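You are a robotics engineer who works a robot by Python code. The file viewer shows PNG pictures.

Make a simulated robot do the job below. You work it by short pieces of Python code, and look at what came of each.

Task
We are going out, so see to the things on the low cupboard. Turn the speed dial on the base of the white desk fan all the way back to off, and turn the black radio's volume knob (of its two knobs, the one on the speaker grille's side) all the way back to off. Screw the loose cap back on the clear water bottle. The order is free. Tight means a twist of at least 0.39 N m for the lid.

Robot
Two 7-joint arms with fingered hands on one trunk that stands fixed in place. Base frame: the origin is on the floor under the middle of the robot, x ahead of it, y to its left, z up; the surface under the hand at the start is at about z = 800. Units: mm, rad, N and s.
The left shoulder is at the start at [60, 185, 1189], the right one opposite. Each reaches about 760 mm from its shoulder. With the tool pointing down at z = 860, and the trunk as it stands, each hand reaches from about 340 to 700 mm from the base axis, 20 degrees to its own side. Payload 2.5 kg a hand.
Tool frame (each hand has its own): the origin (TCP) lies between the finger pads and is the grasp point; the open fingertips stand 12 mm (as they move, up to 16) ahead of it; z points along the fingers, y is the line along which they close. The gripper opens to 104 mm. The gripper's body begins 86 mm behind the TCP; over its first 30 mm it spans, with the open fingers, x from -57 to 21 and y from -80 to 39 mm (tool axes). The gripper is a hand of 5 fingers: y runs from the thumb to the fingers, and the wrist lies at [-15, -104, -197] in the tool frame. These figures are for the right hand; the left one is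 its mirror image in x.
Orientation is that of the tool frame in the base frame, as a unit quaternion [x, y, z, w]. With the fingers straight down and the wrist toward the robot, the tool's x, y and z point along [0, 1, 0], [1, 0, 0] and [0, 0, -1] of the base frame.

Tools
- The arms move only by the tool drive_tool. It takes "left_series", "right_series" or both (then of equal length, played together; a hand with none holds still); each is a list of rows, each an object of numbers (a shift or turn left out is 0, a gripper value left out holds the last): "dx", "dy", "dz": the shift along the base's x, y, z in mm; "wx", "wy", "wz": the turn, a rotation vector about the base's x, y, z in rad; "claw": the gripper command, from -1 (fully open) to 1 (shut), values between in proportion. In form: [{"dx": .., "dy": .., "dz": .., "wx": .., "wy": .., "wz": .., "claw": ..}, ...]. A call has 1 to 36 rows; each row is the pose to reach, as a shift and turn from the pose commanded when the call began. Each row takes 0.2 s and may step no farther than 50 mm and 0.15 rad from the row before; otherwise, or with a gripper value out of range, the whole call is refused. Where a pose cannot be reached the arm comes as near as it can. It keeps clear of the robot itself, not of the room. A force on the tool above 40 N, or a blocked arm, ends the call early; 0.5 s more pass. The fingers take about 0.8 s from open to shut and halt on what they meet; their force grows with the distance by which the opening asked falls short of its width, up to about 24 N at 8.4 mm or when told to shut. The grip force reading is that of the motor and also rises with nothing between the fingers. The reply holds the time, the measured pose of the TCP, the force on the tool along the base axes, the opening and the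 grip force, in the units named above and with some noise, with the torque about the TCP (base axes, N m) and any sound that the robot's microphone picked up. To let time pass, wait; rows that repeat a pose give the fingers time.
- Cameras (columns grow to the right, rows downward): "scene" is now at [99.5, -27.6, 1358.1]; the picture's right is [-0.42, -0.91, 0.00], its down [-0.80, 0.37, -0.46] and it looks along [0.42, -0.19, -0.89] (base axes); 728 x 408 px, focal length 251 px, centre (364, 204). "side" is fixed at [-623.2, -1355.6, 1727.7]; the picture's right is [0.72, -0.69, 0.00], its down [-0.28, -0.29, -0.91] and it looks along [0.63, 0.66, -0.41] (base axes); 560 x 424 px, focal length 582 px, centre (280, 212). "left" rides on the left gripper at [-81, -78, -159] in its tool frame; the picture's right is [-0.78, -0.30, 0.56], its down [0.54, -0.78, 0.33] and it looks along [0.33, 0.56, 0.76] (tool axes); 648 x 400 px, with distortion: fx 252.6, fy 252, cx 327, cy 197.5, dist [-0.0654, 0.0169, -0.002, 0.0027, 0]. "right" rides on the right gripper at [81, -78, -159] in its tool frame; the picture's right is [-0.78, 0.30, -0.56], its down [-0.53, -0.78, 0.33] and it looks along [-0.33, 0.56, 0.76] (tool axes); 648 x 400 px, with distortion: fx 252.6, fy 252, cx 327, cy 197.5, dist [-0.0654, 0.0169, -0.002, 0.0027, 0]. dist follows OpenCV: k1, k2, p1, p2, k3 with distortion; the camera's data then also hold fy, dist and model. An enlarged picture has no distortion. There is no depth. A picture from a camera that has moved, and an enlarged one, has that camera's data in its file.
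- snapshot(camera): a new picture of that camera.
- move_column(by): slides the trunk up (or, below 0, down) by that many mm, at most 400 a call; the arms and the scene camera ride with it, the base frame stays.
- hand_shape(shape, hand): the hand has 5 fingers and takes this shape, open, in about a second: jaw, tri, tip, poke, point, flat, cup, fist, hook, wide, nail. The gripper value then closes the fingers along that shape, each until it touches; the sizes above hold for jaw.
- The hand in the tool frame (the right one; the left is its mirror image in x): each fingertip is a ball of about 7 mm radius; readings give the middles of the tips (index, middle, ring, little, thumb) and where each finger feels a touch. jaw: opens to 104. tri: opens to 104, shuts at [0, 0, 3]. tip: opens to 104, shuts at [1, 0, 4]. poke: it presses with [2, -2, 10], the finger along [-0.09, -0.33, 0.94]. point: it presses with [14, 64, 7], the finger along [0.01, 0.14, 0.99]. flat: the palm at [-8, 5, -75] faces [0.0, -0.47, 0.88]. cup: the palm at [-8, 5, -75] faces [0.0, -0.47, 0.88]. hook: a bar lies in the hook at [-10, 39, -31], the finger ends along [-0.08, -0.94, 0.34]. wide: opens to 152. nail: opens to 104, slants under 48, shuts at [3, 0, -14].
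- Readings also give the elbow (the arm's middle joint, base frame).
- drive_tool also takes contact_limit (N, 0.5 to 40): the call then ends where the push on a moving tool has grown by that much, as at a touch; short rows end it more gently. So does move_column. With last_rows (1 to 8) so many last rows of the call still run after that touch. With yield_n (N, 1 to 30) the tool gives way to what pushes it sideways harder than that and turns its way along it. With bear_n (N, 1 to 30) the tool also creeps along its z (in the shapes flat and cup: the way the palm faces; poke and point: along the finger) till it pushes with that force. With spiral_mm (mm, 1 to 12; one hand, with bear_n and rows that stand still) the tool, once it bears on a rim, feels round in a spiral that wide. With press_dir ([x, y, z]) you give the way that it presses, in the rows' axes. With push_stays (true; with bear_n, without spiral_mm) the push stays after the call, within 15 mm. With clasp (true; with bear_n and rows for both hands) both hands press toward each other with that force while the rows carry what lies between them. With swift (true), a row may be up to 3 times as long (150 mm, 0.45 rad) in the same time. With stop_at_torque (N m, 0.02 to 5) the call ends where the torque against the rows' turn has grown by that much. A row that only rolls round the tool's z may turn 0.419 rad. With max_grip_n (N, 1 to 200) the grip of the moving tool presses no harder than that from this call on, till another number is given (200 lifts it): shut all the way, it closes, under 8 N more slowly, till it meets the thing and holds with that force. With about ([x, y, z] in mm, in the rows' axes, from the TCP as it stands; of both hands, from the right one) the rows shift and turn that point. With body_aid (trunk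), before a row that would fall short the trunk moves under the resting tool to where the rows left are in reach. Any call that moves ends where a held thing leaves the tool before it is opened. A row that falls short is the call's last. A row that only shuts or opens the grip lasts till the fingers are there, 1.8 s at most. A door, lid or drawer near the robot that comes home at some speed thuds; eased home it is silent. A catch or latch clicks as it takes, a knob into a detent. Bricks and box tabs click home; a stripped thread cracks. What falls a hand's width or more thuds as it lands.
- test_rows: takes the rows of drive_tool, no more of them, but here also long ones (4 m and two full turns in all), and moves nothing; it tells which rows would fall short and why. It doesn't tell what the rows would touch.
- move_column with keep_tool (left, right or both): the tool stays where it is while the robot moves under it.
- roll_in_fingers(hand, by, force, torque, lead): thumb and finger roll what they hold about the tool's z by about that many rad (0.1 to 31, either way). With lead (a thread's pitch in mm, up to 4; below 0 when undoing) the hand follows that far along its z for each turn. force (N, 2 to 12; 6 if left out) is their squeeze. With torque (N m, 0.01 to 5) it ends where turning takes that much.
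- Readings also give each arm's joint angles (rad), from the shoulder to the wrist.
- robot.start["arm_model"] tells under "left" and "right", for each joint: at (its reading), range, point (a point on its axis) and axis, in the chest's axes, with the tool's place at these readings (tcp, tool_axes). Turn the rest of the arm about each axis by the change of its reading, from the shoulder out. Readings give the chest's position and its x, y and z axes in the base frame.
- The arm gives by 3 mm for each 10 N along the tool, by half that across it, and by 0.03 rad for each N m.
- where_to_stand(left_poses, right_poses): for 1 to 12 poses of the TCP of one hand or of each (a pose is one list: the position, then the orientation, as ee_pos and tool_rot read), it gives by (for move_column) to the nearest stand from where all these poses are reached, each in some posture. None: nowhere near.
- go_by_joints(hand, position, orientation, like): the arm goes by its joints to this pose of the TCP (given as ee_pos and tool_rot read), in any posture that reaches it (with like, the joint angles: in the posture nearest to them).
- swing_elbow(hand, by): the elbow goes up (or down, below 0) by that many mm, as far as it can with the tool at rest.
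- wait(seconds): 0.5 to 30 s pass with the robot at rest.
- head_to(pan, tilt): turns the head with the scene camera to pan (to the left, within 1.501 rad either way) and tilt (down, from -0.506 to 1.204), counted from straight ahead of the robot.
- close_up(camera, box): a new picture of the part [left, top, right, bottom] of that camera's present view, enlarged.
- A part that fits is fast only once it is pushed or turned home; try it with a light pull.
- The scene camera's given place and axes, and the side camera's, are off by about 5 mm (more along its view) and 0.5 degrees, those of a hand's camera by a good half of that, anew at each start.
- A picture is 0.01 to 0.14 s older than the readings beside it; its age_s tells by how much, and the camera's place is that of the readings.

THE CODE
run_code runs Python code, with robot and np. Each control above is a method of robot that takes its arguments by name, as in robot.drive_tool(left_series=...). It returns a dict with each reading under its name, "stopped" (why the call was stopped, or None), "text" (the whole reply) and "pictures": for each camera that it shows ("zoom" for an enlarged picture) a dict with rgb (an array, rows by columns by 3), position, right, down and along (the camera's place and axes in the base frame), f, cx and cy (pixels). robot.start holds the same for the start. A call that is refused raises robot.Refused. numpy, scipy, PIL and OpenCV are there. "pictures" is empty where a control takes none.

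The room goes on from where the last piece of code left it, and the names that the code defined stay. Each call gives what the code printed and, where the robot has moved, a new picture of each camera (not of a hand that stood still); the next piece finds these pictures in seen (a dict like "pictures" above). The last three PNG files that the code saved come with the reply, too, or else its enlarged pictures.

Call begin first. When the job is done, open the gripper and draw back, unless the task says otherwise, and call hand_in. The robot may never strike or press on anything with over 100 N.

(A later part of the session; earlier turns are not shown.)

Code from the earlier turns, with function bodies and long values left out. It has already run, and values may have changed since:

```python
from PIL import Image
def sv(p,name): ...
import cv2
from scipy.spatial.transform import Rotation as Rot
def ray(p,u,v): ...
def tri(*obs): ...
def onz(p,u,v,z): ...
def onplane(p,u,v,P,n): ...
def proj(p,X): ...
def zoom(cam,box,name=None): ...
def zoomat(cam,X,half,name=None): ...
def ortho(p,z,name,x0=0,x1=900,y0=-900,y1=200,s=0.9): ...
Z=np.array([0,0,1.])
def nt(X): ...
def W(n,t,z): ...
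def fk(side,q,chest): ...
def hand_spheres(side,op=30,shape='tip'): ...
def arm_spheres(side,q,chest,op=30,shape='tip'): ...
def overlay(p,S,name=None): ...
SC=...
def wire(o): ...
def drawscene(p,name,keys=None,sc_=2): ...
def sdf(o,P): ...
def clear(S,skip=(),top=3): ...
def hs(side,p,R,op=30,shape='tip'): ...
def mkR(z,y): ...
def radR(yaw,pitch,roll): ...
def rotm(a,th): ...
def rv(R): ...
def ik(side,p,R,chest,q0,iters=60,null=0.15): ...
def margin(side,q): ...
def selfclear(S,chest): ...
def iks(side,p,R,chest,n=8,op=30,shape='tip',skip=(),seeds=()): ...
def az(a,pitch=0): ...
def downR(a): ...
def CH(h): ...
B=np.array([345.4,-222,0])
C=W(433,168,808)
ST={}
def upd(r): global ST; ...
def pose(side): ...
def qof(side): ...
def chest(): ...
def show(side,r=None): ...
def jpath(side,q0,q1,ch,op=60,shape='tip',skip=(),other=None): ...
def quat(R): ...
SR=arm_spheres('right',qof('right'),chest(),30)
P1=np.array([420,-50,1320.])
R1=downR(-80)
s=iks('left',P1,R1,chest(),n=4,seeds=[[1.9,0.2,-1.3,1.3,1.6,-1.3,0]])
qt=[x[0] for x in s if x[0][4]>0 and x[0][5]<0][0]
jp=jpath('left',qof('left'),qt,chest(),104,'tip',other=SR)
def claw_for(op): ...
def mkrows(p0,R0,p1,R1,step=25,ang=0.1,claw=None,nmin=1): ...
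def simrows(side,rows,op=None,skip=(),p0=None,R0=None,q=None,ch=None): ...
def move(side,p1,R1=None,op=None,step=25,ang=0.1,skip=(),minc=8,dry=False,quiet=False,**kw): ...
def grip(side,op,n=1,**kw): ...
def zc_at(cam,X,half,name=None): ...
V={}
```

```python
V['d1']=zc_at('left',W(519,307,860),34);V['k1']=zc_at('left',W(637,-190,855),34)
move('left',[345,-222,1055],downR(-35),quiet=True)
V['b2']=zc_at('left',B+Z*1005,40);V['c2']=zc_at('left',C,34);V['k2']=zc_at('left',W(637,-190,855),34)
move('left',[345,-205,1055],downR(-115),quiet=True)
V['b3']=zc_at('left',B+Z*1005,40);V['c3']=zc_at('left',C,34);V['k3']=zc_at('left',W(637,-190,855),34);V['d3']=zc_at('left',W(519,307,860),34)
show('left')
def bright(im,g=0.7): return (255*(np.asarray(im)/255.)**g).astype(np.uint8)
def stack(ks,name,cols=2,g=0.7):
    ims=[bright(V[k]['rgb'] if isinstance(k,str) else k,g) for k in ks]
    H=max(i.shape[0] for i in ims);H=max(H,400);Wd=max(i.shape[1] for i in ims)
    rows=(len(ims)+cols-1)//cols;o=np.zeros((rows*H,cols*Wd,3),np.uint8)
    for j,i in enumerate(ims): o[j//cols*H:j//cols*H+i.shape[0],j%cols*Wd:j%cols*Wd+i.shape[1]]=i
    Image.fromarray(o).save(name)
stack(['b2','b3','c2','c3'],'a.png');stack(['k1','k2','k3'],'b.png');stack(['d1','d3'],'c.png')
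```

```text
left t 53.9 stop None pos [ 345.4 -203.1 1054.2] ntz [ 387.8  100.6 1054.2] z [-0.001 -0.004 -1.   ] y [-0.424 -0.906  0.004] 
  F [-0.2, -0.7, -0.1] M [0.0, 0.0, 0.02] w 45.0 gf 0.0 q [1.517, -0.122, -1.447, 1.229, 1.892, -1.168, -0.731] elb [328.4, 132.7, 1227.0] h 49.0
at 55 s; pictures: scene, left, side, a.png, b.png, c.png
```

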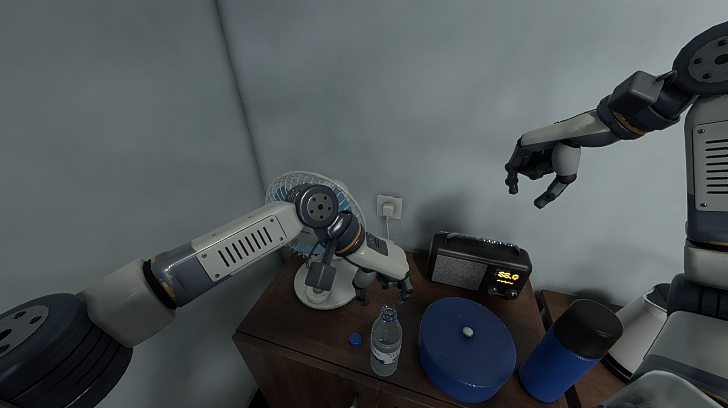

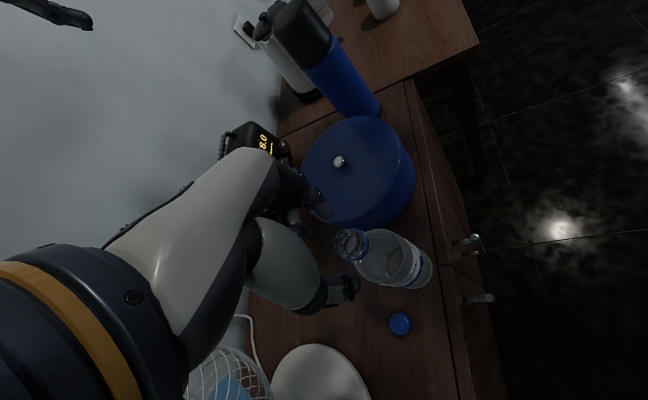

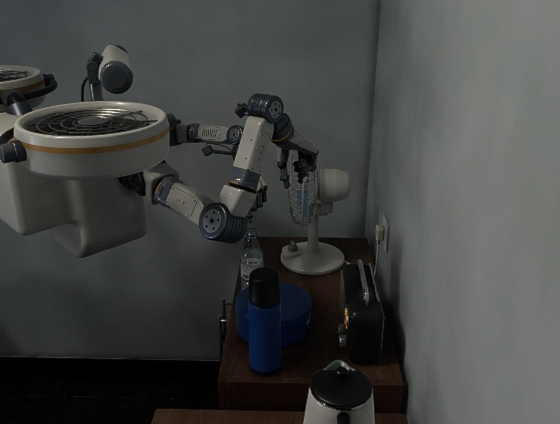

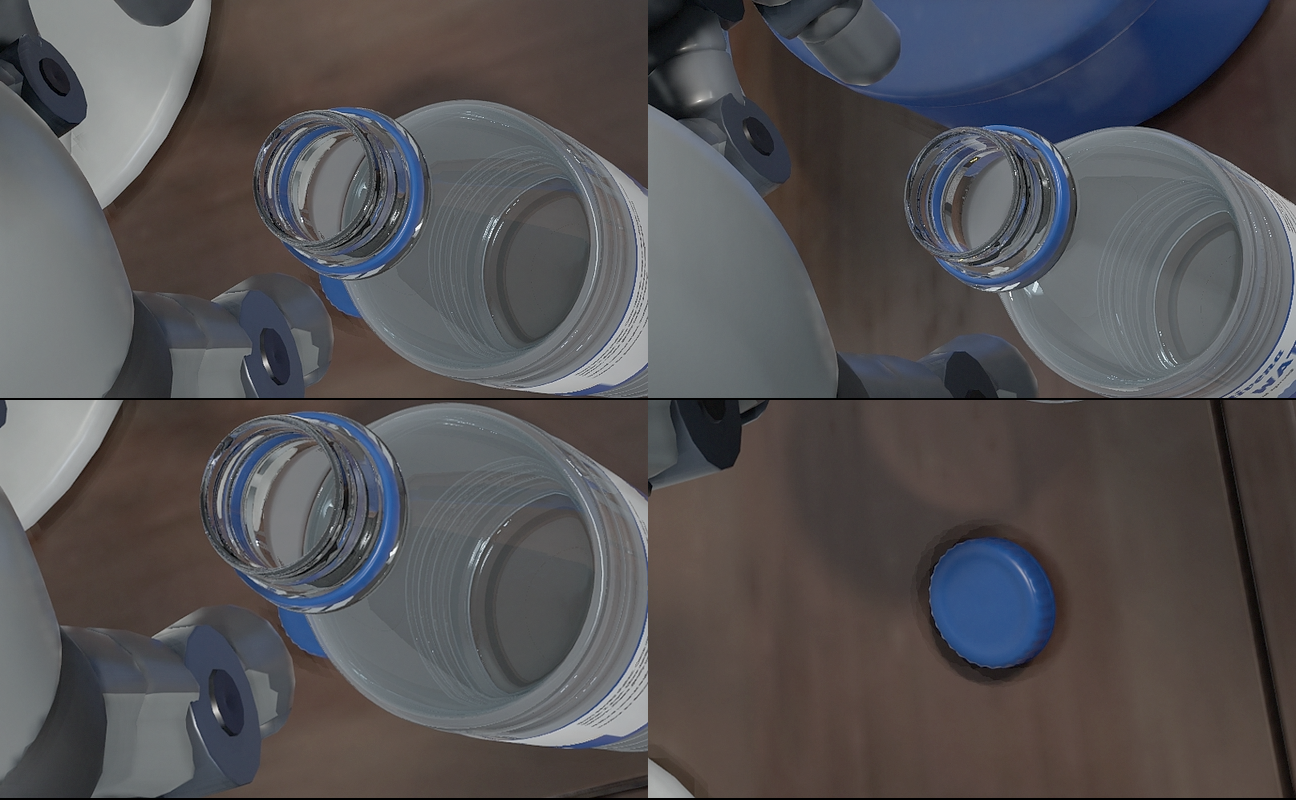

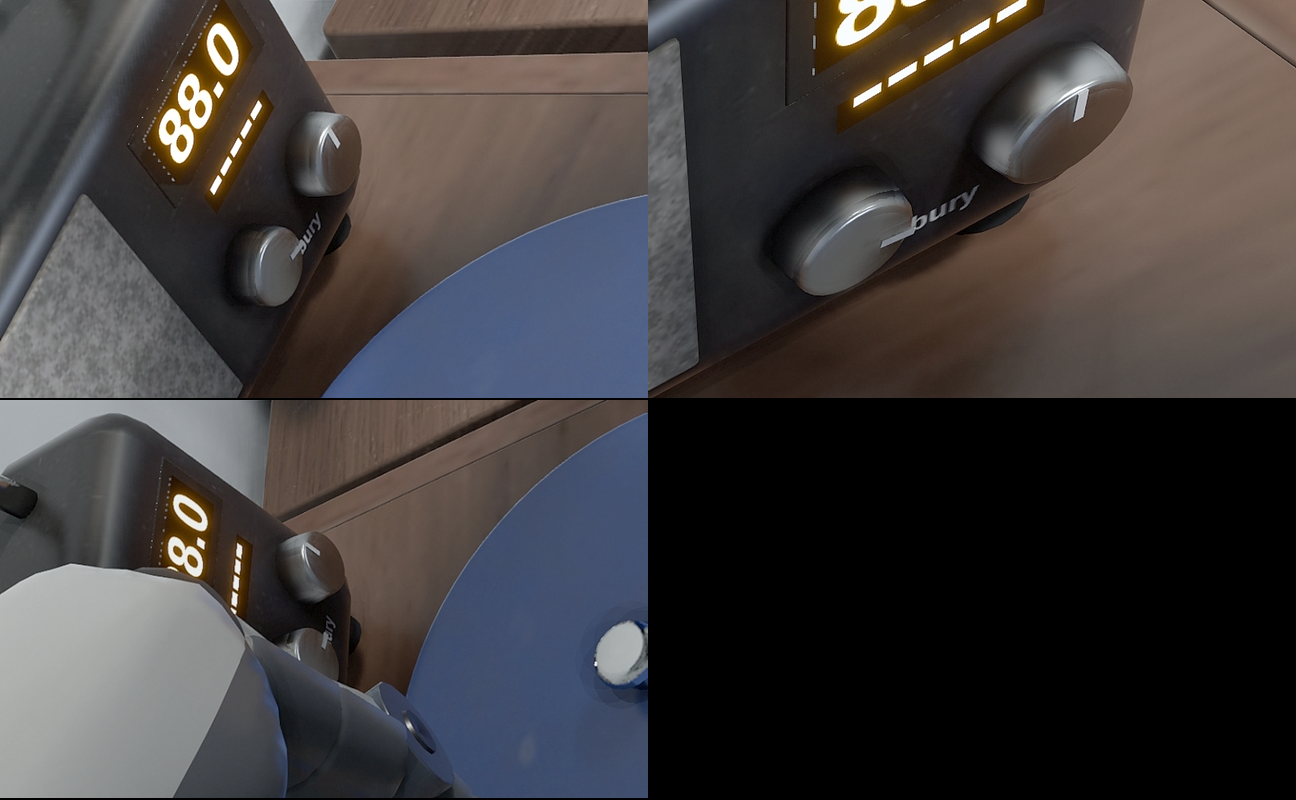

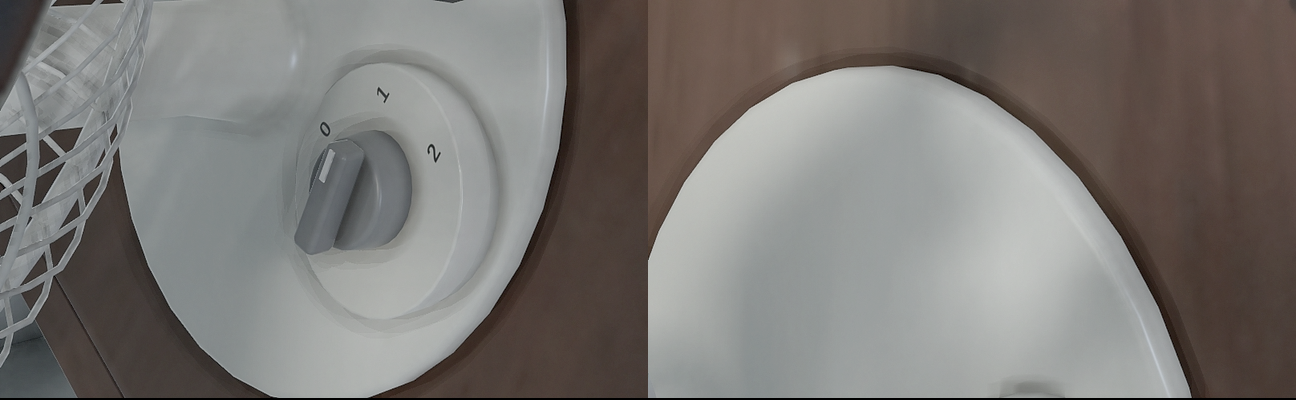

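```python
from scipy.optimize import least_squares
def corr(p,x):
    if 'tR' not in p: return p
    q=dict(p);R=p['tR'];dR=R@Rot.from_rotvec(x[3:6]).as_matrix()@R.T
    q['position']=np.array(p['position'])+R@x[:3]
    for k in('right','down','along'): q[k]=dR@np.array(p[k])
    return q
def projf(p,X):
    X=np.array(X,float)-np.array(p['position']);z=X@np.array(p['along'])
    return np.array([p['cx']+p['f']*(X@np.array(p['right']))/z,p['cy']+p['f']*(X@np.array(p['down']))/z])
def ba(OB,verbose=True):
    names=list(OB);X0=[tri(*[(V[k],u,v) for k,u,v in OB[n_]])[0] for n_ in names]
    def res(x):
        o=[x[:3]/3.,x[3:6]/0.005]
        for i,n_ in enumerate(names):
            for k,u,v in OB[n_]: o.append((projf(corr(V[k],x),x[6+3*i:9+3*i])-[u,v])/2.0)
        return np.concatenate(o)
    s=least_squares(res,np.r_[np.zeros(6),np.ravel(X0)],x_scale=np.r_[[1]*3,[.003]*3,[1]*(3*len(names))]);x=s.x
    cov=np.linalg.inv(s.jac.T@s.jac);sd=np.sqrt(np.diag(cov))
    if verbose:
        print('cam',x[:3].round(1),x[3:6].round(4),'sd',sd[:3].round(1),'rms px',2*np.sqrt(np.mean(s.fun[6:]**2)).round(2))
        for i,n_ in enumerate(names): print(n_,'raw',X0[i],'fit',x[6+3*i:9+3*i].round(1),nt(x[6+3*i:9+3*i]),'sd',sd[6+3*i:9+3*i].round(1))
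    return x[:6],{n_:x[6+3*i:9+3*i] for i,n_ in enumerate(names)}
OBL=dict(mouth=[('b1',307.5,195.5),('b2',317,181),('b3',317.5,196.5),('c2',277,99)],
 cap=[('c1',324,206),('c3',335,202)],
 tmark=[('k1',335,137),('k2',433,105),('k3',313,149)],
 vmark=[('k1',297,252),('k2',246,239),('k3',328,240)],
 dot=[('k1',209,79),('k3',190,138)][:0] or [('k1',216,186),('k2',219,98)],
 bar5=[('k1',257,108),('k2',364,8),('k3',239,151)])
xl,PL=ba(OBL)
move('left',[385,-150,1060],downR(-78),quiet=True)
move('left',[425,-187,900],downR(-78))
V['c4']=zc_at('left',C,40)
move('left',[425,-187,850],downR(-78))
V['c5']=zc_at('left',C+Z*15,50)
stack(['c4','c5'],'a.png')
```

```text
cam [ 0.2 -1.2 -0.2] [-0.0008 -0.0041 -0.0032] sd [1.9 1.9 3. ] rms px 1.5
mouth raw [ 347.5 -223.6 1005. ] fit [ 347.6 -223.  1002.8] [ 403.5   88.1 1002.8] sd [0.4 0.4 5.2]
cap raw [ 423.8 -183.4  809.5] fit [ 424.7 -182.6  803.4] [429.4 171.2 803.4] sd [1.9 1.2 9.3]
tmark raw [ 303.5 -612.6  854.6] fit [ 304.6 -622.1  846.9] [ 655.3 -224.5  846.9] sd [2.3 9.2 9.5]
vmark raw [ 331.  -581.4  846. ] fit [ 332.8 -590.5  837.8] [ 652.9 -182.2  837.8] sd [2.  8.3 9.4]
dot raw [ 344.9 -600.1  874.6] fit [ 346.8 -607.9  868.4] [ 675.1 -184.6  868.4] sd [2.4 9.8 9.8]
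bar5 raw [ 321.7 -618.8  879.2] fit [ 323.3 -627.9  872.3] [ 672.6 -215.4  872.3] sd [2.2 9.2 8.8]
  sim {'hand': (31.5, 'cage', 1, 5), 'arm': (98.7, 'cage', 6, 6), 'other': 198, 'ikerr': np.float64(0.0), 'margin': 0.35, 'q': array([ 1.23, -0.05, -1.62,  1.14,  1.39, -0.77, -0.2 ])}
left t 60.7 stop None pos [ 424.9 -187.4  902.5] ntz [433.  167.9 902.5] z [-0.     0.004 -1.   ] y [ 0.201 -0.98  -0.004] 
  F [0.4, 0.0, -0.8] M [-0.02, 0.0, -0.01] w 45.0 gf 0.0 q [1.3, -0.059, -1.719, 1.138, 1.494, -0.709, -0.192] elb [317.7, 147.3, 1160.8] h 47.3 
  sim {'hand': (31.1, 'cap', 4, 2), 'arm': (87.9, 'neck', 6, 2), 'other': 260, 'ikerr': np.float64(0.0), 'margin': 0.31, 'q': array([ 1.13, -0.1 , -1.65,  1.  ,  1.4 , -0.69, -0.31])}
left t 61.9 stop None pos [ 422.6 -187.1  850.3] ntz [431.1 166.5 850.3] z [-0.004 -0.002 -1.   ] y [ 0.211 -0.978  0.002] 
  F [0.0, 0.6, 0.1] M [-0.01, 0.03, -0.02] w 45.0 gf 0.1 q [1.112, -0.089, -1.623, 1.007, 1.374, -0.698, -0.309] elb [297.3, 140.7, 1116.5] h 48.3
at 62 s; pictures: scene, left, side, a.png
```

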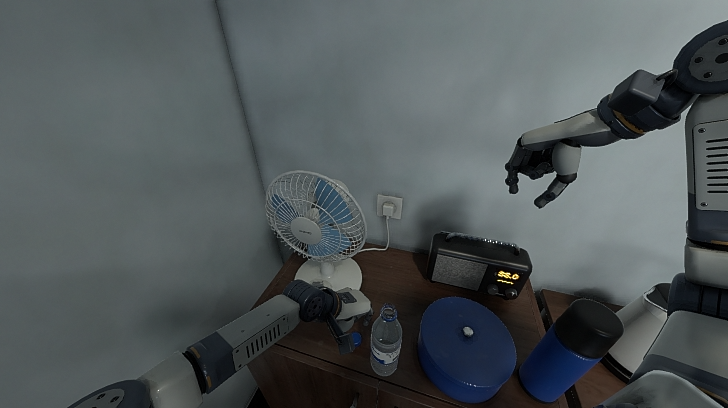

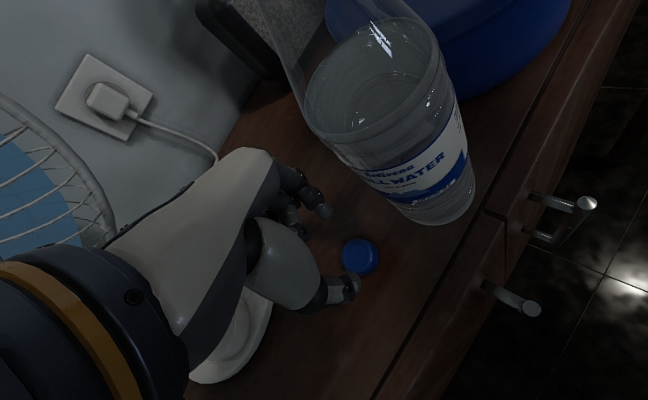

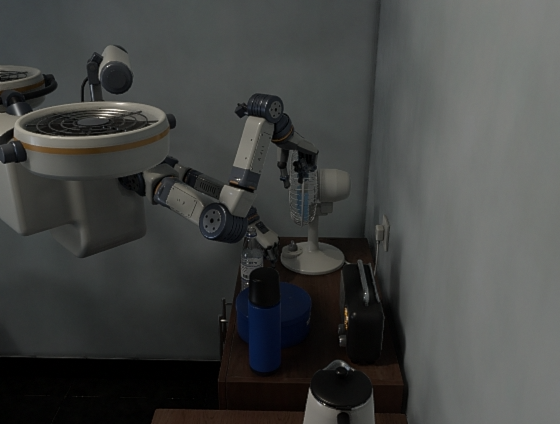

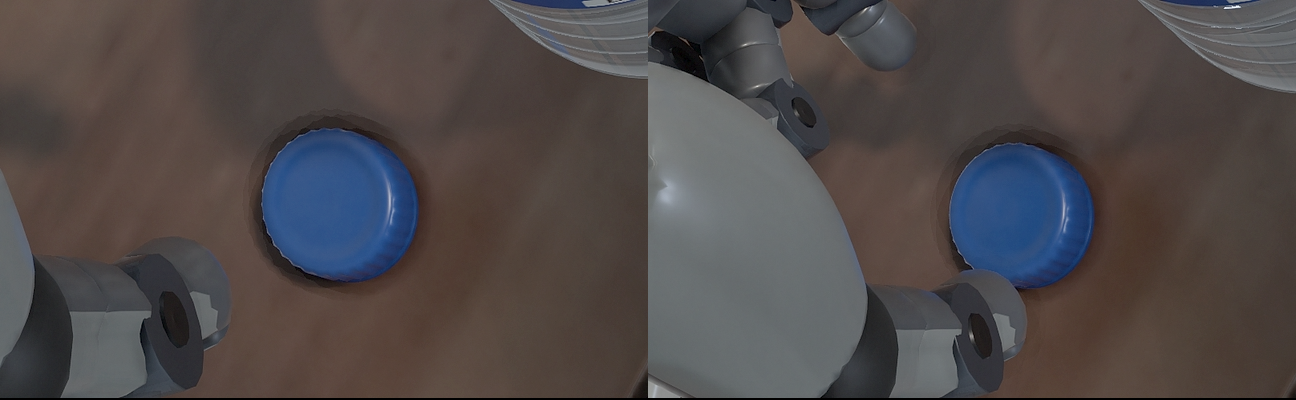

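```python
OBL['cap']+=[('c4',326,201),('c5',360,210)]
xl,PL=ba(OBL)
def bluecontour(p,seed):
    im=np.asarray(p['rgb']).astype(int);m=((im[...,2]-im[...,0])>14).astype(np.uint8)
    m=cv2.morphologyEx(m,cv2.MORPH_CLOSE,np.ones((3,3)));n,l=cv2.connectedComponents(m);m=(l==l[seed[1],seed[0]]).astype(np.uint8)
    c=max(cv2.findContours(m,cv2.RETR_EXTERNAL,cv2.CHAIN_APPROX_NONE)[0],key=len)[:,0].astype(float)+0.5
    return c
dirs=np.stack([np.cos(np.linspace(0,2*np.pi,24,endpoint=False)),np.sin(np.linspace(0,2*np.pi,24,endpoint=False))],1)
th=np.linspace(0,2*np.pi,90)
def projm(p,X):
    X=X-np.array(p['position']);z=X@p['along'];return np.stack([p['cx']+p['f']*(X@p['right'])/z,p['cy']+p['f']*(X@p['down'])/z],1)
def cappts(c,r_,h,ax=Z):
    e1=np.cross(ax,[1,0,0]);e1/=np.linalg.norm(e1);e2=np.cross(ax,e1)
    return np.vstack([c+rr*(np.cos(th)[:,None]*e1+np.sin(th)[:,None]*e2)-dz*ax for rr,dz in((r_-1.2,0),(r_,1.2),(r_,h))])
CT={k:bluecontour(V[k],(int(u),int(v))) for k,u,v in OBL['cap']}
def res(x):
    o=[]
    for k,c in CT.items():
        P=projm(corr(V[k],xl),cappts(x[:3],x[3],x[4]));d=(P@dirs.T).max(0)-(c@dirs.T).max(0)-0.5
        o.append(d)
    return np.concatenate(o)
s=least_squares(res,[424,-184,808,15,12],loss='soft_l1');print(s.x.round(2),np.round(s.fun.reshape(4,-1).std(1),2))
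capfit=s.x
```

```text
cam [ 2.4 -0.5 -0.4] [-0.0044 -0.0035  0.0004] sd [1.  1.5 3. ] rms px 1.62
mouth raw [ 347.5 -223.6 1005. ] fit [ 347.8 -222.8 1008. ] [ 403.5   88.4 1008. ] sd [0.3 0.4 3.7]
cap raw [ 421.5 -183.4  814.8] fit [ 422.7 -184.1  815.2] [429.1 168.7 815.2] sd [1.1 0.7 4.5]
tmark raw [ 303.5 -612.6  854.6] fit [ 304.1 -609.6  859.6] [ 646.1 -216.1  859.6] sd [2.  4.6 5.4]
vmark raw [ 331.  -581.4  846. ] fit [ 331.7 -579.6  850.3] [ 644.4 -175.3  850.3] sd [1.8 4.2 5.3]
dot raw [ 344.9 -600.1  874.6] fit [ 344.9 -595.9  880.7] [ 665.3 -177.5  880.7] sd [2.1 5.8 6.2]
bar5 raw [ 321.7 -618.8  879.2] fit [ 322.2 -615.6  884. ] [ 663.1 -207.5  884. ] sd [2.  4.6 5.1]
[ 423.08 -184.36  814.91   15.63   12.21] [1.27 3.78 0.54 2.26]
at 62 s; pictures: none, as the robot has not moved
```

```python
Cc=np.array([423.0,-184.3,0])
move('left',Cc+Z*832,downR(-78),quiet=True,skip=('cap',))
move('left',Cc+Z*830,downR(-78),skip=('cap',))
V['c6']=zc_at('left',C+Z*10,55)
move('left',Cc+Z*804,downR(-78),step=2,skip=('cap','top'),contact_limit=2.0)
print(ST['text'])
V['c7']=zc_at('left',C+Z*5,55)
stack(['c6','c7'],'a.png')
```

```text
sim {'hand': (21.5, 'top', 4, 0), 'arm': (84.5, 'neck', 6, 0), 'other': 292, 'ikerr': np.float64(0.0), 'margin': 0.29, 'q': array([ 1.05, -0.11, -1.6 ,  0.94,  1.36, -0.68, -0.38])}
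left t 65.5 stop None pos [ 423.5 -184.2  827.9] ntz [429.7 169.2 827.9] z [-0.002 -0.002 -1.   ] y [ 0.209 -0.978  0.002] 
  F [0.1, -1.1, -0.3] M [0.0, 0.0, -0.03] w 45.0 gf 0.0 q [1.061, -0.108, -1.62, 0.934, 1.386, -0.667, -0.386] elb [291.9, 135.6, 1105.1] h 48.3 
  sim {'hand': (30.1, 'bottle', 1, 10), 'arm': (78.9, 'bottle', 6, 11), 'other': 295, 'ikerr': np.float64(0.0), 'margin': 0.24, 'q': array([ 0.93, -0.16, -1.45,  0.81,  1.27, -0.71, -0.52])}
left t 68.4 stop stopped in row 10 (left hand): the force on the tool changed by as much as was asked; the commanded pose now lies on the row's line, as far along as the tool got pos [ 425.  -184.1  811.8] ntz [430.7 170.3 811.8] z [-0.002 -0.002 -1.   ] y [ 0.209 -0.978  0.002] 
  F [-0.5, 0.0, 1.1] M [0.01, 0.02, 0.02] w 44.9 gf 0.1 q [1.019, -0.14, -1.609, 0.852, 1.405, -0.646, -0.463] elb [283.9, 127.4, 1100.2] h 48.3 {'left_touch': [[-2.8, 32.5, 11.7], None, None, None, None], 'stopped in row 10 (left hand)': "the force on the tool changed by as much as was asked; the commanded pose now lies on the row's line, as far along as the tool got"}
time_s: 68.4
left_ee_pos: [425.0, -184.1, 811.8]
left_tool_rot: [0.995, 0.105, -0.001, 0.001]
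left_force: [-0.5, 0.0, 1.1]
left_moment: [0.01, 0.02, 0.02]
left_grip_width: 44.9
left_grasp_force: 0.1
left_shape: tip
left_fingertips: [[-0.1, 30.1, 4.5], [8.2, -4.5, -46.9], [25.3, -7.3, -54.1], [36.3, -7.4, -62.0], [-0.3, -30.9, 2.6]]
left_touch: [[-2.8, 32.5, 11.7], -, -, -, -]
left_joint angles: [1.019, -0.14, -1.609, 0.852, 1.405, -0.646, -0.463]
left_elbow: [283.9, 127.4, 1100.2]
right_ee_pos: [299.5, -436.4, 1232.1]
right_tool_rot: [0.707, 0.707, 0.0, 0.0]
right_force: [0.1, 0.2, 0.2]
right_moment: [0.02, 0.04, 0.03]
right_grip_width: 29.5
right_grasp_force: 0.0
right_shape: tip
right_fingertips: [[0.0, 21.6, 3.7], [-8.8, -3.1, -47.1], [-24.7, -7.3, -54.9], [-35.5, -8.7, -61.5], [0.3, -23.2, 3.2]]
right_joint angles: [0.044, 1.363, 1.026, 1.827, 1.499, -2.012, 0.086]
right_elbow: [70.1, -454.1, 1200.0]
left joints allow a turn about the tool's z of: [0.175, 0.0]
trunk travel left (down, up): [-632.0, 308.0]
chest position: [-0.4, 0.5, 1237.3]
chest axes: [[1.0, 0.0, 0.0001], [0.0, 1.0, 0.0], [-0.0001, 0.0, 1.0]]
head pan, tilt: [-0.499, 0.602]
stopped in row 10 (left hand): the force on the tool changed by as much as was asked; the commanded pose now lies on the row's line, as far along as the tool got
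at 69 s; pictures: scene, left, side, a.png
```

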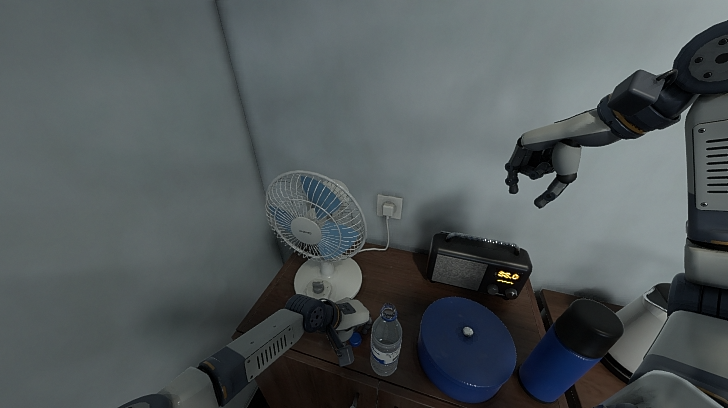

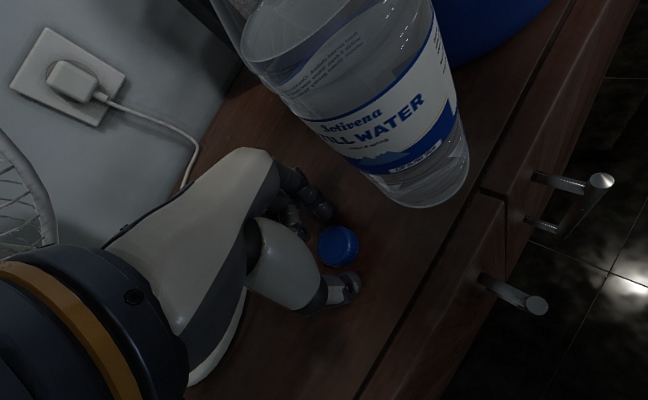

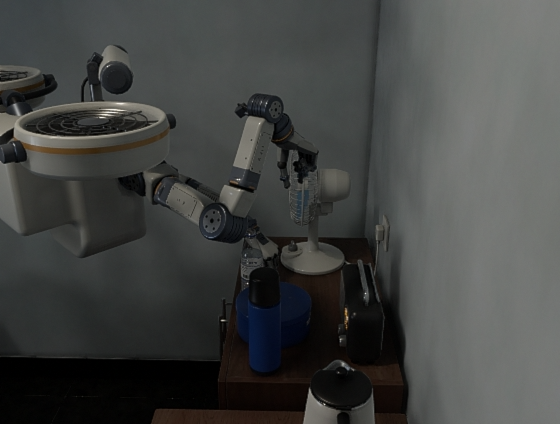

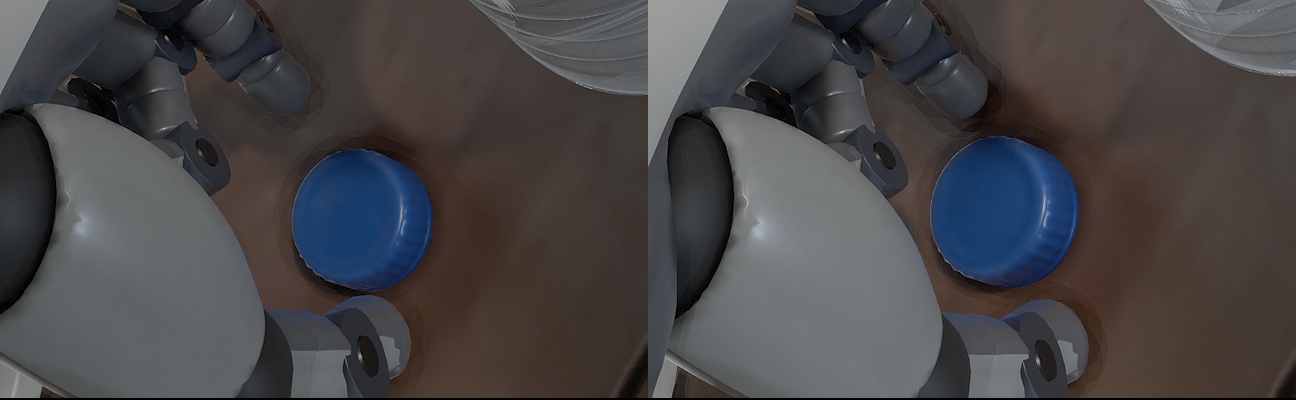

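```python
TOP=800
CT['c6']=bluecontour(V['c6'],(350,210));CT['c7']=bluecontour(V['c7'],(340,205))
ks=['c1','c4','c3','c6','c7']
def res(x):
    o=[x[4:7]/3.,x[7:10]/0.005]
    for k in ks:
        P=projm(corr(V[k],x[4:10]),cappts(np.array([x[0],x[1],800+x[3]]),x[2],x[3]));d=(P@dirs.T).max(0)-(CT[k]@dirs.T).max(0)-0.5
        o.append(d/6)
    for k,u,v in OBL['mouth']: o.append((projf(corr(V[k],x[4:10]),x[10:13])-[u,v])/2)
    return np.concatenate(o)
s=least_squares(res,np.r_[423,-184,15.5,12,xl,347.8,-222.8,1008],loss='soft_l1',x_scale=np.r_[[1]*7,[.003]*3,[1]*3]);print(s.x.round(4))
xl=s.x[4:10];capc=np.array([s.x[0],s.x[1],800+s.x[3]]);capr,caph=s.x[2:4];mouth=s.x[10:13]
p,R=pose('left');print('cap in tool',(R.T@(capc-p)).round(1))
im=bright(V['c7']['rgb']).copy();cp=corr(V['c7'],xl)
for f in (ST['left_fingertips'][0],ST['left_fingertips'][4]):
    X=p+R@np.array(f);u,v=projf(cp,X);cv2.circle(im,(int(u),int(v)),int(7*cp['f']/((X-cp['position'])@cp['along'])),(255,0,0),1)
for u,v in projm(cp,cappts(capc,capr,caph)): im[int(v),int(u)]=(255,255,0)
Image.fromarray(cv2.resize(im,None,fx=2,fy=2)).save('a.png')
```

```text
[ 4.2456680e+02 -1.8394650e+02  1.5643600e+01  1.2511100e+01
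  2.5415000e+00  3.3600000e-02  1.6520000e-01 -7.0000000e-04
 -1.0000000e-03  2.1000000e-03  3.4767790e+02 -2.2246080e+02
  1.0079189e+03]
cap in tool [-0.4 -0.2 -0.7]
at 69 s; pictures: a.png
```

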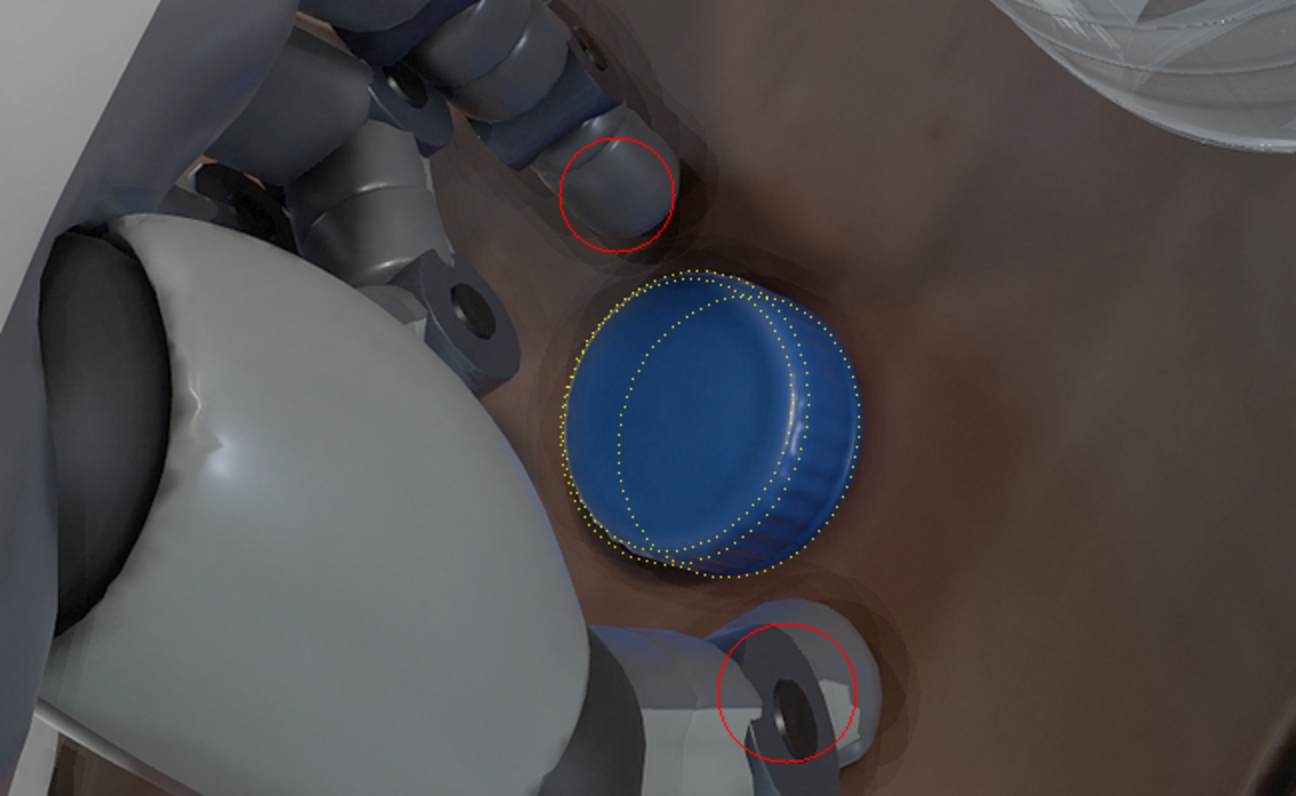

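```python
upd(robot.drive_tool(left_series=[{'claw':1.0}]*2,max_grip_n=7));show('left');print(ST['left_fingertips'])
V['g1']=zc_at('left',pose('left')[0],50)
p,R=pose('left')
move('left',p+Z*35,step=7,skip=('cap','top'));print(ST['left_fingertips'])
V['g2']=zc_at('left',pose('left')[0],50)
robot.head_to(pan=-0.5,tilt=0.9)
V['g3']=zc_at('scene',pose('left')[0],34)
stack(['g1','g2','g3'],'a.png')
```

```text
left t 71.7 stop None pos [ 425.  -184.2  812.2] ntz [430.8 170.3 812.2] z [-0.002 -0.004 -1.   ] y [ 0.209 -0.978  0.004] 
  F [0.14, -0.03, 1.12] M [-0.03, 0.01, -0.03] w 25.2 gf 6.7 q [1.019, -0.14, -1.607, 0.853, 1.405, -0.646, -0.461] elb [284.6, 126.2, 1098.4] h 48.3 {'left_touch': [[-1.1, 15.1, 5.8], None, None, None, [-0.2, -17.0, 2.9]]}
[[0.1, 19.2, 4.1], [8.2, -4.5, -46.9], [25.6, -6.9, -55.7], [36.5, -7.9, -62.8], [-0.6, -23.4, 3.1]]
  sim {'hand': (32.3, 'bottle', 1, 0), 'arm': (84.5, 'neck', 6, 0), 'other': 283, 'ikerr': np.float64(0.0), 'margin': 0.27, 'q': array([ 1.05, -0.09, -1.51,  0.99,  1.29, -0.75, -0.36])}
left t 73.6 stop None pos [ 424.1 -185.1  847.7] ntz [430.8 169.  847.7] z [-0.002 -0.002 -1.   ] y [ 0.209 -0.978  0.002] 
  F [0.4, -0.4, -0.7] M [0.02, -0.02, 0.01] w 25.9 gf 7.1 q [1.093, -0.084, -1.6, 1.005, 1.356, -0.705, -0.325] elb [297.1, 141.9, 1114.7] h 48.3 {'left_touch': [[-2.1, 14.9, 2.9], None, None, None, [0.3, -17.2, 1.5]]}
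[[0.1, 19.2, 4.1], [9.0, -1.8, -59.7], [24.9, -4.6, -64.6], [35.7, -6.4, -70.6], [0.3, -22.2, 3.0]]
at 75 s; pictures: scene, left, side, a.png
```

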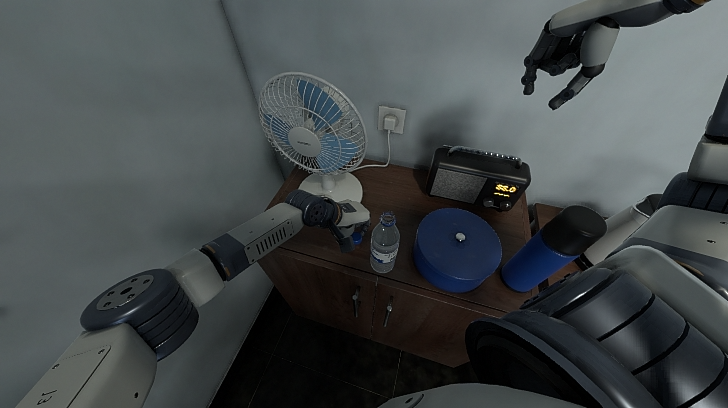

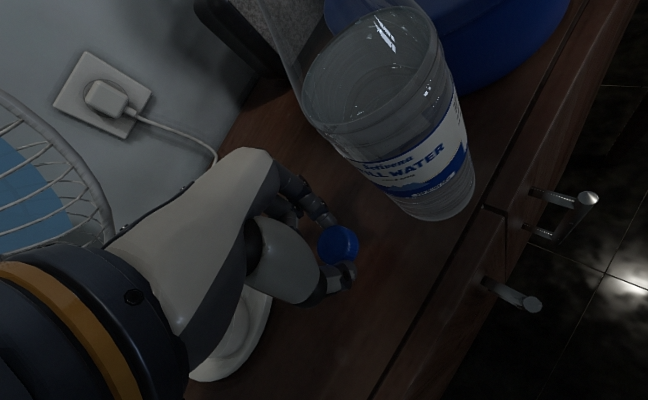

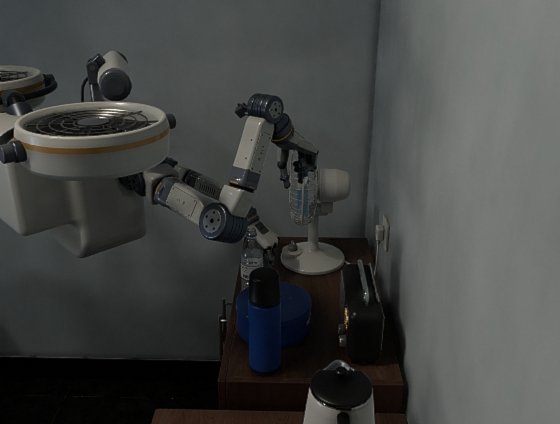

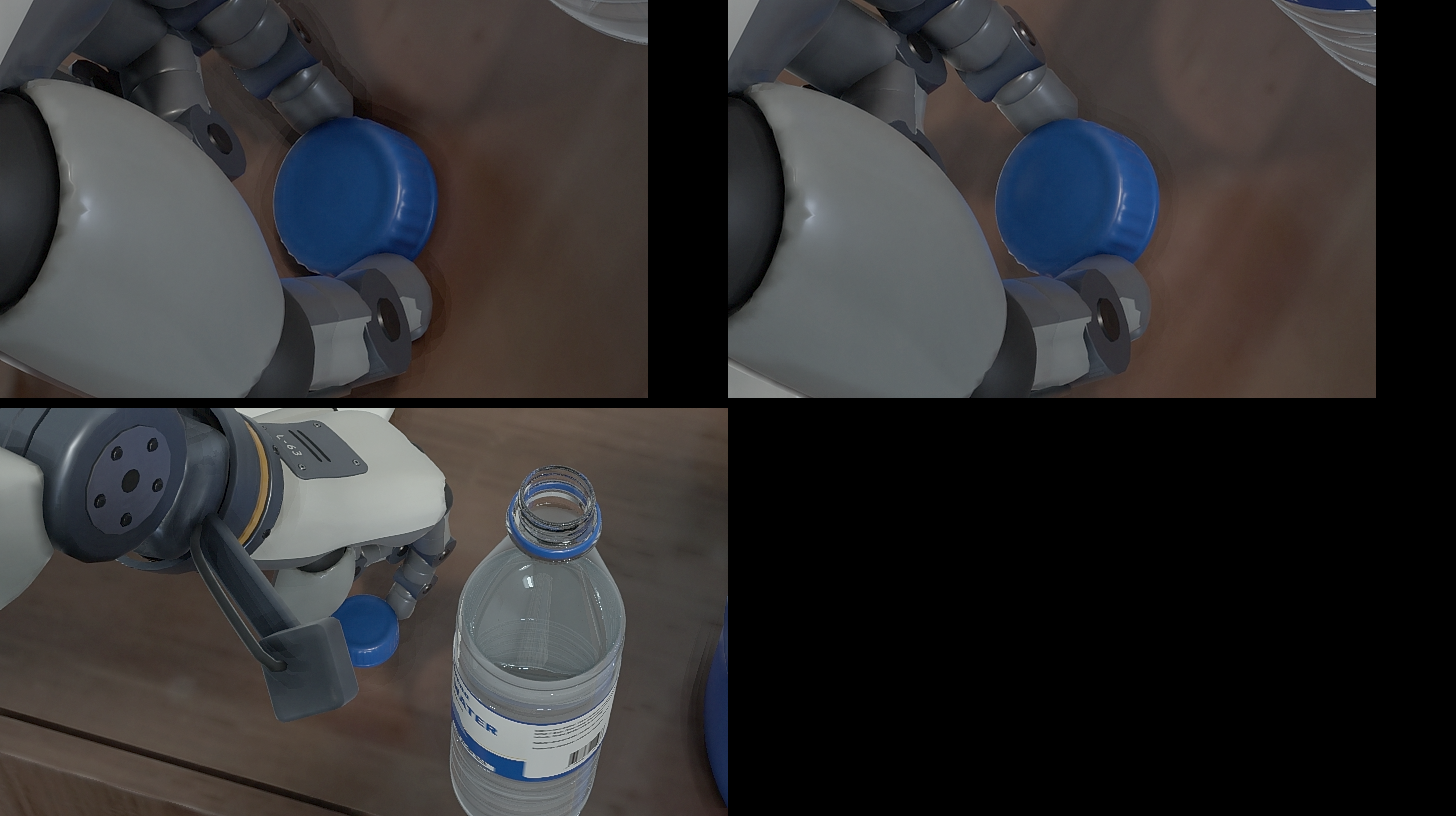

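```python
del SC['cap']
SC['bottle']=('cyl',403.2,88.5,32,TOP,950);SC['neck']=('cyl',403.2,88.5,17,950,1009)
move('left',[420,-175,960],quiet=True)
move('left',[400,-130,1050],quiet=True)
upd(robot.move_column(by=70));show('left');show('right')
B=np.array([347.7,-222.5,0])
ch=chest();SL=arm_spheres('left',qof('left'),ch,30)
for b_,pt in ((0,0),(5,0),(5,10),(-5,10)):
    R=mkR(az(b_,pt),az(b_-90))
    for d in (0,110):
        p=B+Z*905-az(b_)*d
        print(b_,pt,d,clear(hs('right',p,R,104,'jaw'),skip=('bottle',) if d==0 else (),top=2))
        for x in iks('right',p,R,ch,n=4,seeds=[[-0.4,0.3,-0.5,1.4,1.26,1.16,0.75],[-0.4,0.3,-0.5,1.4,-1.8,-1.16,-2.4]]): print('   ',x, jpath('right',qof('right'),x[0],ch,104,'jaw',other=SL)[:3] if d else '')
```

```text
left t 81.7 stop None pos [ 400.5 -130.1 1118.1] ntz [ 375.2  191.2 1118.1] z [-0.002 -0.002 -1.   ] y [ 0.209 -0.978  0.002] 
  F [0.1, 0.3, 0.1] M [0.0, -0.01, 0.02] w 26.3 gf 7.4 q [1.482, 0.227, -1.436, 1.628, 1.471, -1.042, 0.035] elb [328.8, 227.1, 1284.2] h 117.8 {'left_touch': [[-0.7, 14.2, 3.9], None, None, None, [0.5, -16.2, 1.9]]}
right t 81.7 stop None pos [ 298.8 -437.6 1300.9] ntz [ 520.7  -98.1 1300.9] z [ 0.  0. -1.] y [1. 0. 0.] 
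  F [-0.4, -0.3, 0.6] M [0.02, -0.01, -0.01] w 29.5 gf 0.0 q [0.049, 1.361, 1.023, 1.827, 1.497, -2.014, 0.086] elb [72.2, -450.6, 1267.3] h 117.8 {'left_touch': [[-0.7, 14.2, 3.9], None, None, None, [0.5, -16.2, 1.9]]}
0 0 0 [(8.7, 'pot', 3), (48.5, 'neck', 4)]
    (array([-0.38,  0.2 , -0.53,  1.4 ,  1.34,  1.28,  0.63]), 0.61, (126.6, 'top', 6), 55, array([ -20., -230., 1052.])) 
    (array([-0.35,  0.24, -0.58,  1.4 , -1.75, -1.33, -2.53]), 0.48, (126.6, 'top', 6), 61, array([ -15., -238., 1052.])) 
0 0 110 [(6.4, 'pot', 4), (52.9, 'top', 3)]
    (array([-0.62,  0.27, -0.61,  1.45, -1.88, -1.48, -2.38]), 0.53, (199.0, 'top', 6), 52, array([ -79., -246., 1083.])) ((-36.4, 'pot', 3, np.float64(0.9)), 52, 218)
    (array([-0.65,  0.24, -0.56,  1.45,  1.22,  1.44,  0.78]), 0.51, (199.0, 'top', 6), 46, array([ -84., -238., 1085.])) ((-42.0, 'pot', 3, np.float64(0.9)), 46, 173)
5 0 0 [(7.0, 'pot', 3), (48.5, 'neck', 4)]
    (array([-0.4 ,  0.27, -0.54,  1.42,  1.33,  1.23,  0.66]), 0.67, (120.0, 'top', 6), 67, array([ -24., -246., 1057.])) 
    (array([-0.37,  0.31, -0.61,  1.43, -1.75, -1.28, -2.49]), 0.51, (120.0, 'top', 6), 73, array([ -17., -257., 1058.])) 
5 0 110 [(-4.5, 'pot', 4), (52.0, 'top', 3)]
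    (array([-0.62,  0.38, -0.65,  1.47, -1.85, -1.46, -2.34]), 0.53, (185.1, 'top', 6), 72, array([ -75., -273., 1090.])) ((-33.7, 'pot', 3, np.float64(0.95)), 73, 218)
    (array([-0.66,  0.33, -0.58,  1.47,  1.23,  1.41,  0.82]), 0.49, (185.1, 'top', 6), 66, array([ -83., -263., 1092.])) ((-39.4, 'pot', 3, np.float64(0.9)), 65, 172)
5 10 0 [(4.2, 'pot', 3), (43.4, 'neck', 3)]
    (array([-0.45,  0.33, -0.54,  1.62,  1.53,  1.16,  0.38]), 0.7, (131.5, 'neck', 5), 65, array([ -37., -261., 1066.])) 
    (array([-0.4 ,  0.4 , -0.66,  1.62, -1.52, -1.26, -2.76]), 0.24, (131.5, 'neck', 5), 73, array([ -22., -279., 1067.])) 
5 10 110 [(-3.3, 'pot', 4), (59.1, 'top', 4)]
    (array([-0.68,  0.46, -0.67,  1.67,  1.44,  1.4 ,  0.57]), 0.47, (193.0, 'flask', 8), 46, array([ -83., -294., 1105.])) ((-38.6, 'bottle', 4, np.float64(0.8)), 46, 144)
    (array([-0.66,  0.49, -0.72,  1.67, -1.67, -1.43, -2.57]), 0.43, (184.4, 'flask', 8), 46, array([ -77., -300., 1104.])) ((-28.1, 'pot', 4, np.float64(0.95)), 46, 209)
-5 10 0 [(10.2, 'pot', 3), (43.4, 'neck', 3)]
    (array([-0.41,  0.19, -0.52,  1.57,  1.53,  1.28,  0.32]), 0.59, (131.5, 'neck', 5), 45, array([ -28., -225., 1054.])) 
    (array([-0.37,  0.25, -0.61,  1.57, -1.54, -1.36, -2.82]), 0.18, (131.5, 'neck', 5), 53, array([ -18., -240., 1054.])) 
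-5 10 110 [(19.0, 'pot', 4), (59.2, 'top', 4)]
    (array([-0.67,  0.24, -0.62,  1.62,  1.4 ,  1.44,  0.49]), 0.48, (224.7, 'top', 6), 33, array([ -90., -237., 1089.])) ((-30.9, 'bottle', 4, np.float64(0.8)), 34, 146)
    (array([-0.66,  0.24, -0.63,  1.63, -1.74, -1.46, -2.65]), 0.35, (224.7, 'top', 6), 34, array([ -89., -239., 1088.])) ((-37.8, 'pot', 4, np.float64(0.9)), 33, 212)
at 82 s; pictures: scene, right, left, side
```

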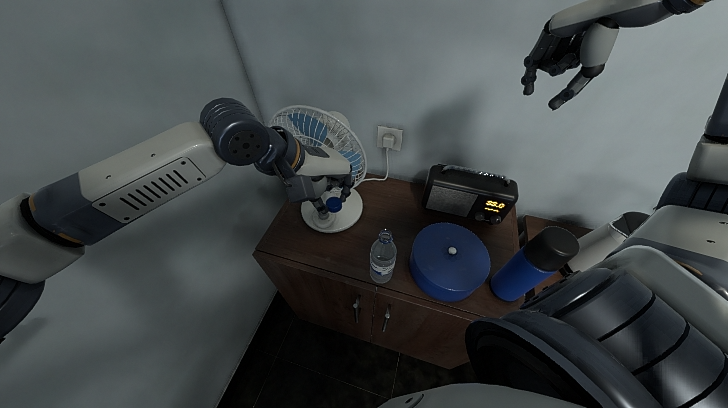

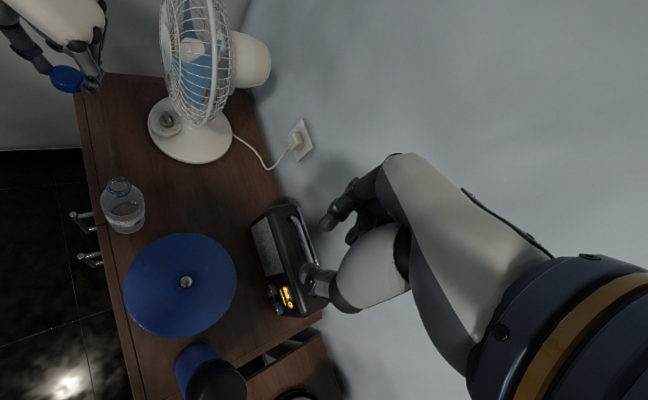

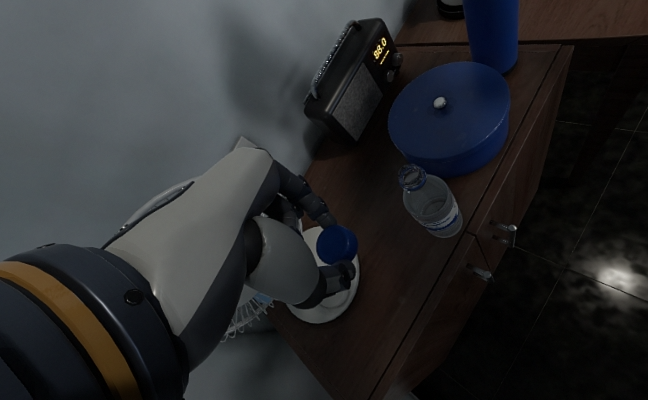

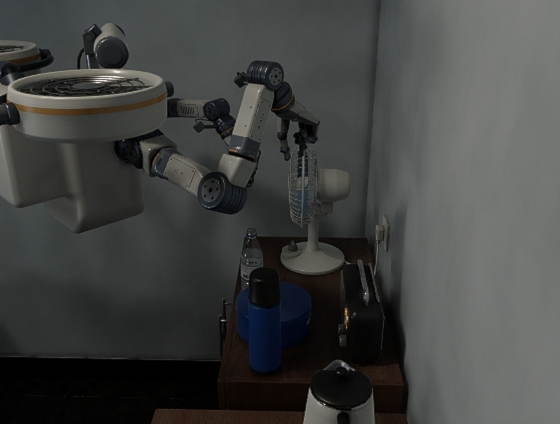

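```python
bH=-10;RH=mkR(az(bH),az(bH-90))
for P,b_,pt in (([330,-380,1170],-10,0),([350,-360,1200],-10,0),([300,-340,1140],-5,10),([380,-400,1180],-20,0)):
    R=mkR(az(b_,pt),az(b_-90));P=np.array(P,float)
    for x in iks('right',P,R,ch,n=3,seeds=[[-0.4,0.5,-0.5,2,1.26,1.16,0.75],[-0.4,0.5,-0.5,2,-1.8,-1.16,-2.4]]):
        jp=jpath('right',qof('right'),x[0],ch,104,'jaw',other=SL)
        pre=B+Z*1000-az(bH)*105
        rows=mkrows(P,R,pre,RH)
        print(P,b_,x[:4],jp[:3]);print('     ',simrows('right',rows,op=104,p0=P,R0=R,q=x[0]))
```

```text
[ 380. -400. 1180.] -20 (array([-0.33,  0.23,  0.14,  2.41,  2.13,  1.16, -0.57]), 0.1, (121.5, 'neck', 6), 67) ((56.6, 'flask', 8, np.float64(0.4)), 66, 115)
      {'hand': (48.0, 'neck', 4, 8), 'arm': (117.9, 'neck', 6, 0), 'other': 107, 'ikerr': np.float64(0.0), 'margin': 0.09, 'q': array([-0.75,  0.17, -0.6 ,  1.89,  1.23,  1.51,  0.38])}
[ 380. -400. 1180.] -20 (array([-0.3 ,  0.07,  0.21,  2.41, -1.02, -1.01,  2.46]), 0.1, (121.7, 'neck', 6), 37) ((54.8, 'flask', 8, np.float64(0.35)), 38, 121)
      {'hand': (48.0, 'neck', 4, 8), 'arm': (117.8, 'neck', 6, 0), 'other': 107, 'ikerr': np.float64(105.9), 'margin': 0.0, 'q': array([-0.42,  0.48, -1.05,  1.9 , -1.61, -1.96,  3.  ])}
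[ 380. -400. 1180.] -20 (array([ 0.05,  1.29, -0.68,  2.41, -0.58, -2.  , -2.95]), 0.01, (95.2, 'flask', 8), 133) ((94.8, 'flask', 8, np.float64(1.0)), 133, 110)
      {'hand': (48.0, 'neck', 4, 8), 'arm': (63.9, 'flask', 8, 4), 'other': 107, 'ikerr': np.float64(13.1), 'margin': 0.0, 'q': array([-0.65,  0.29, -0.75,  1.89, -1.8 , -1.66, -2.8 ])}
at 82 s; pictures: none, as the robot has not moved
```

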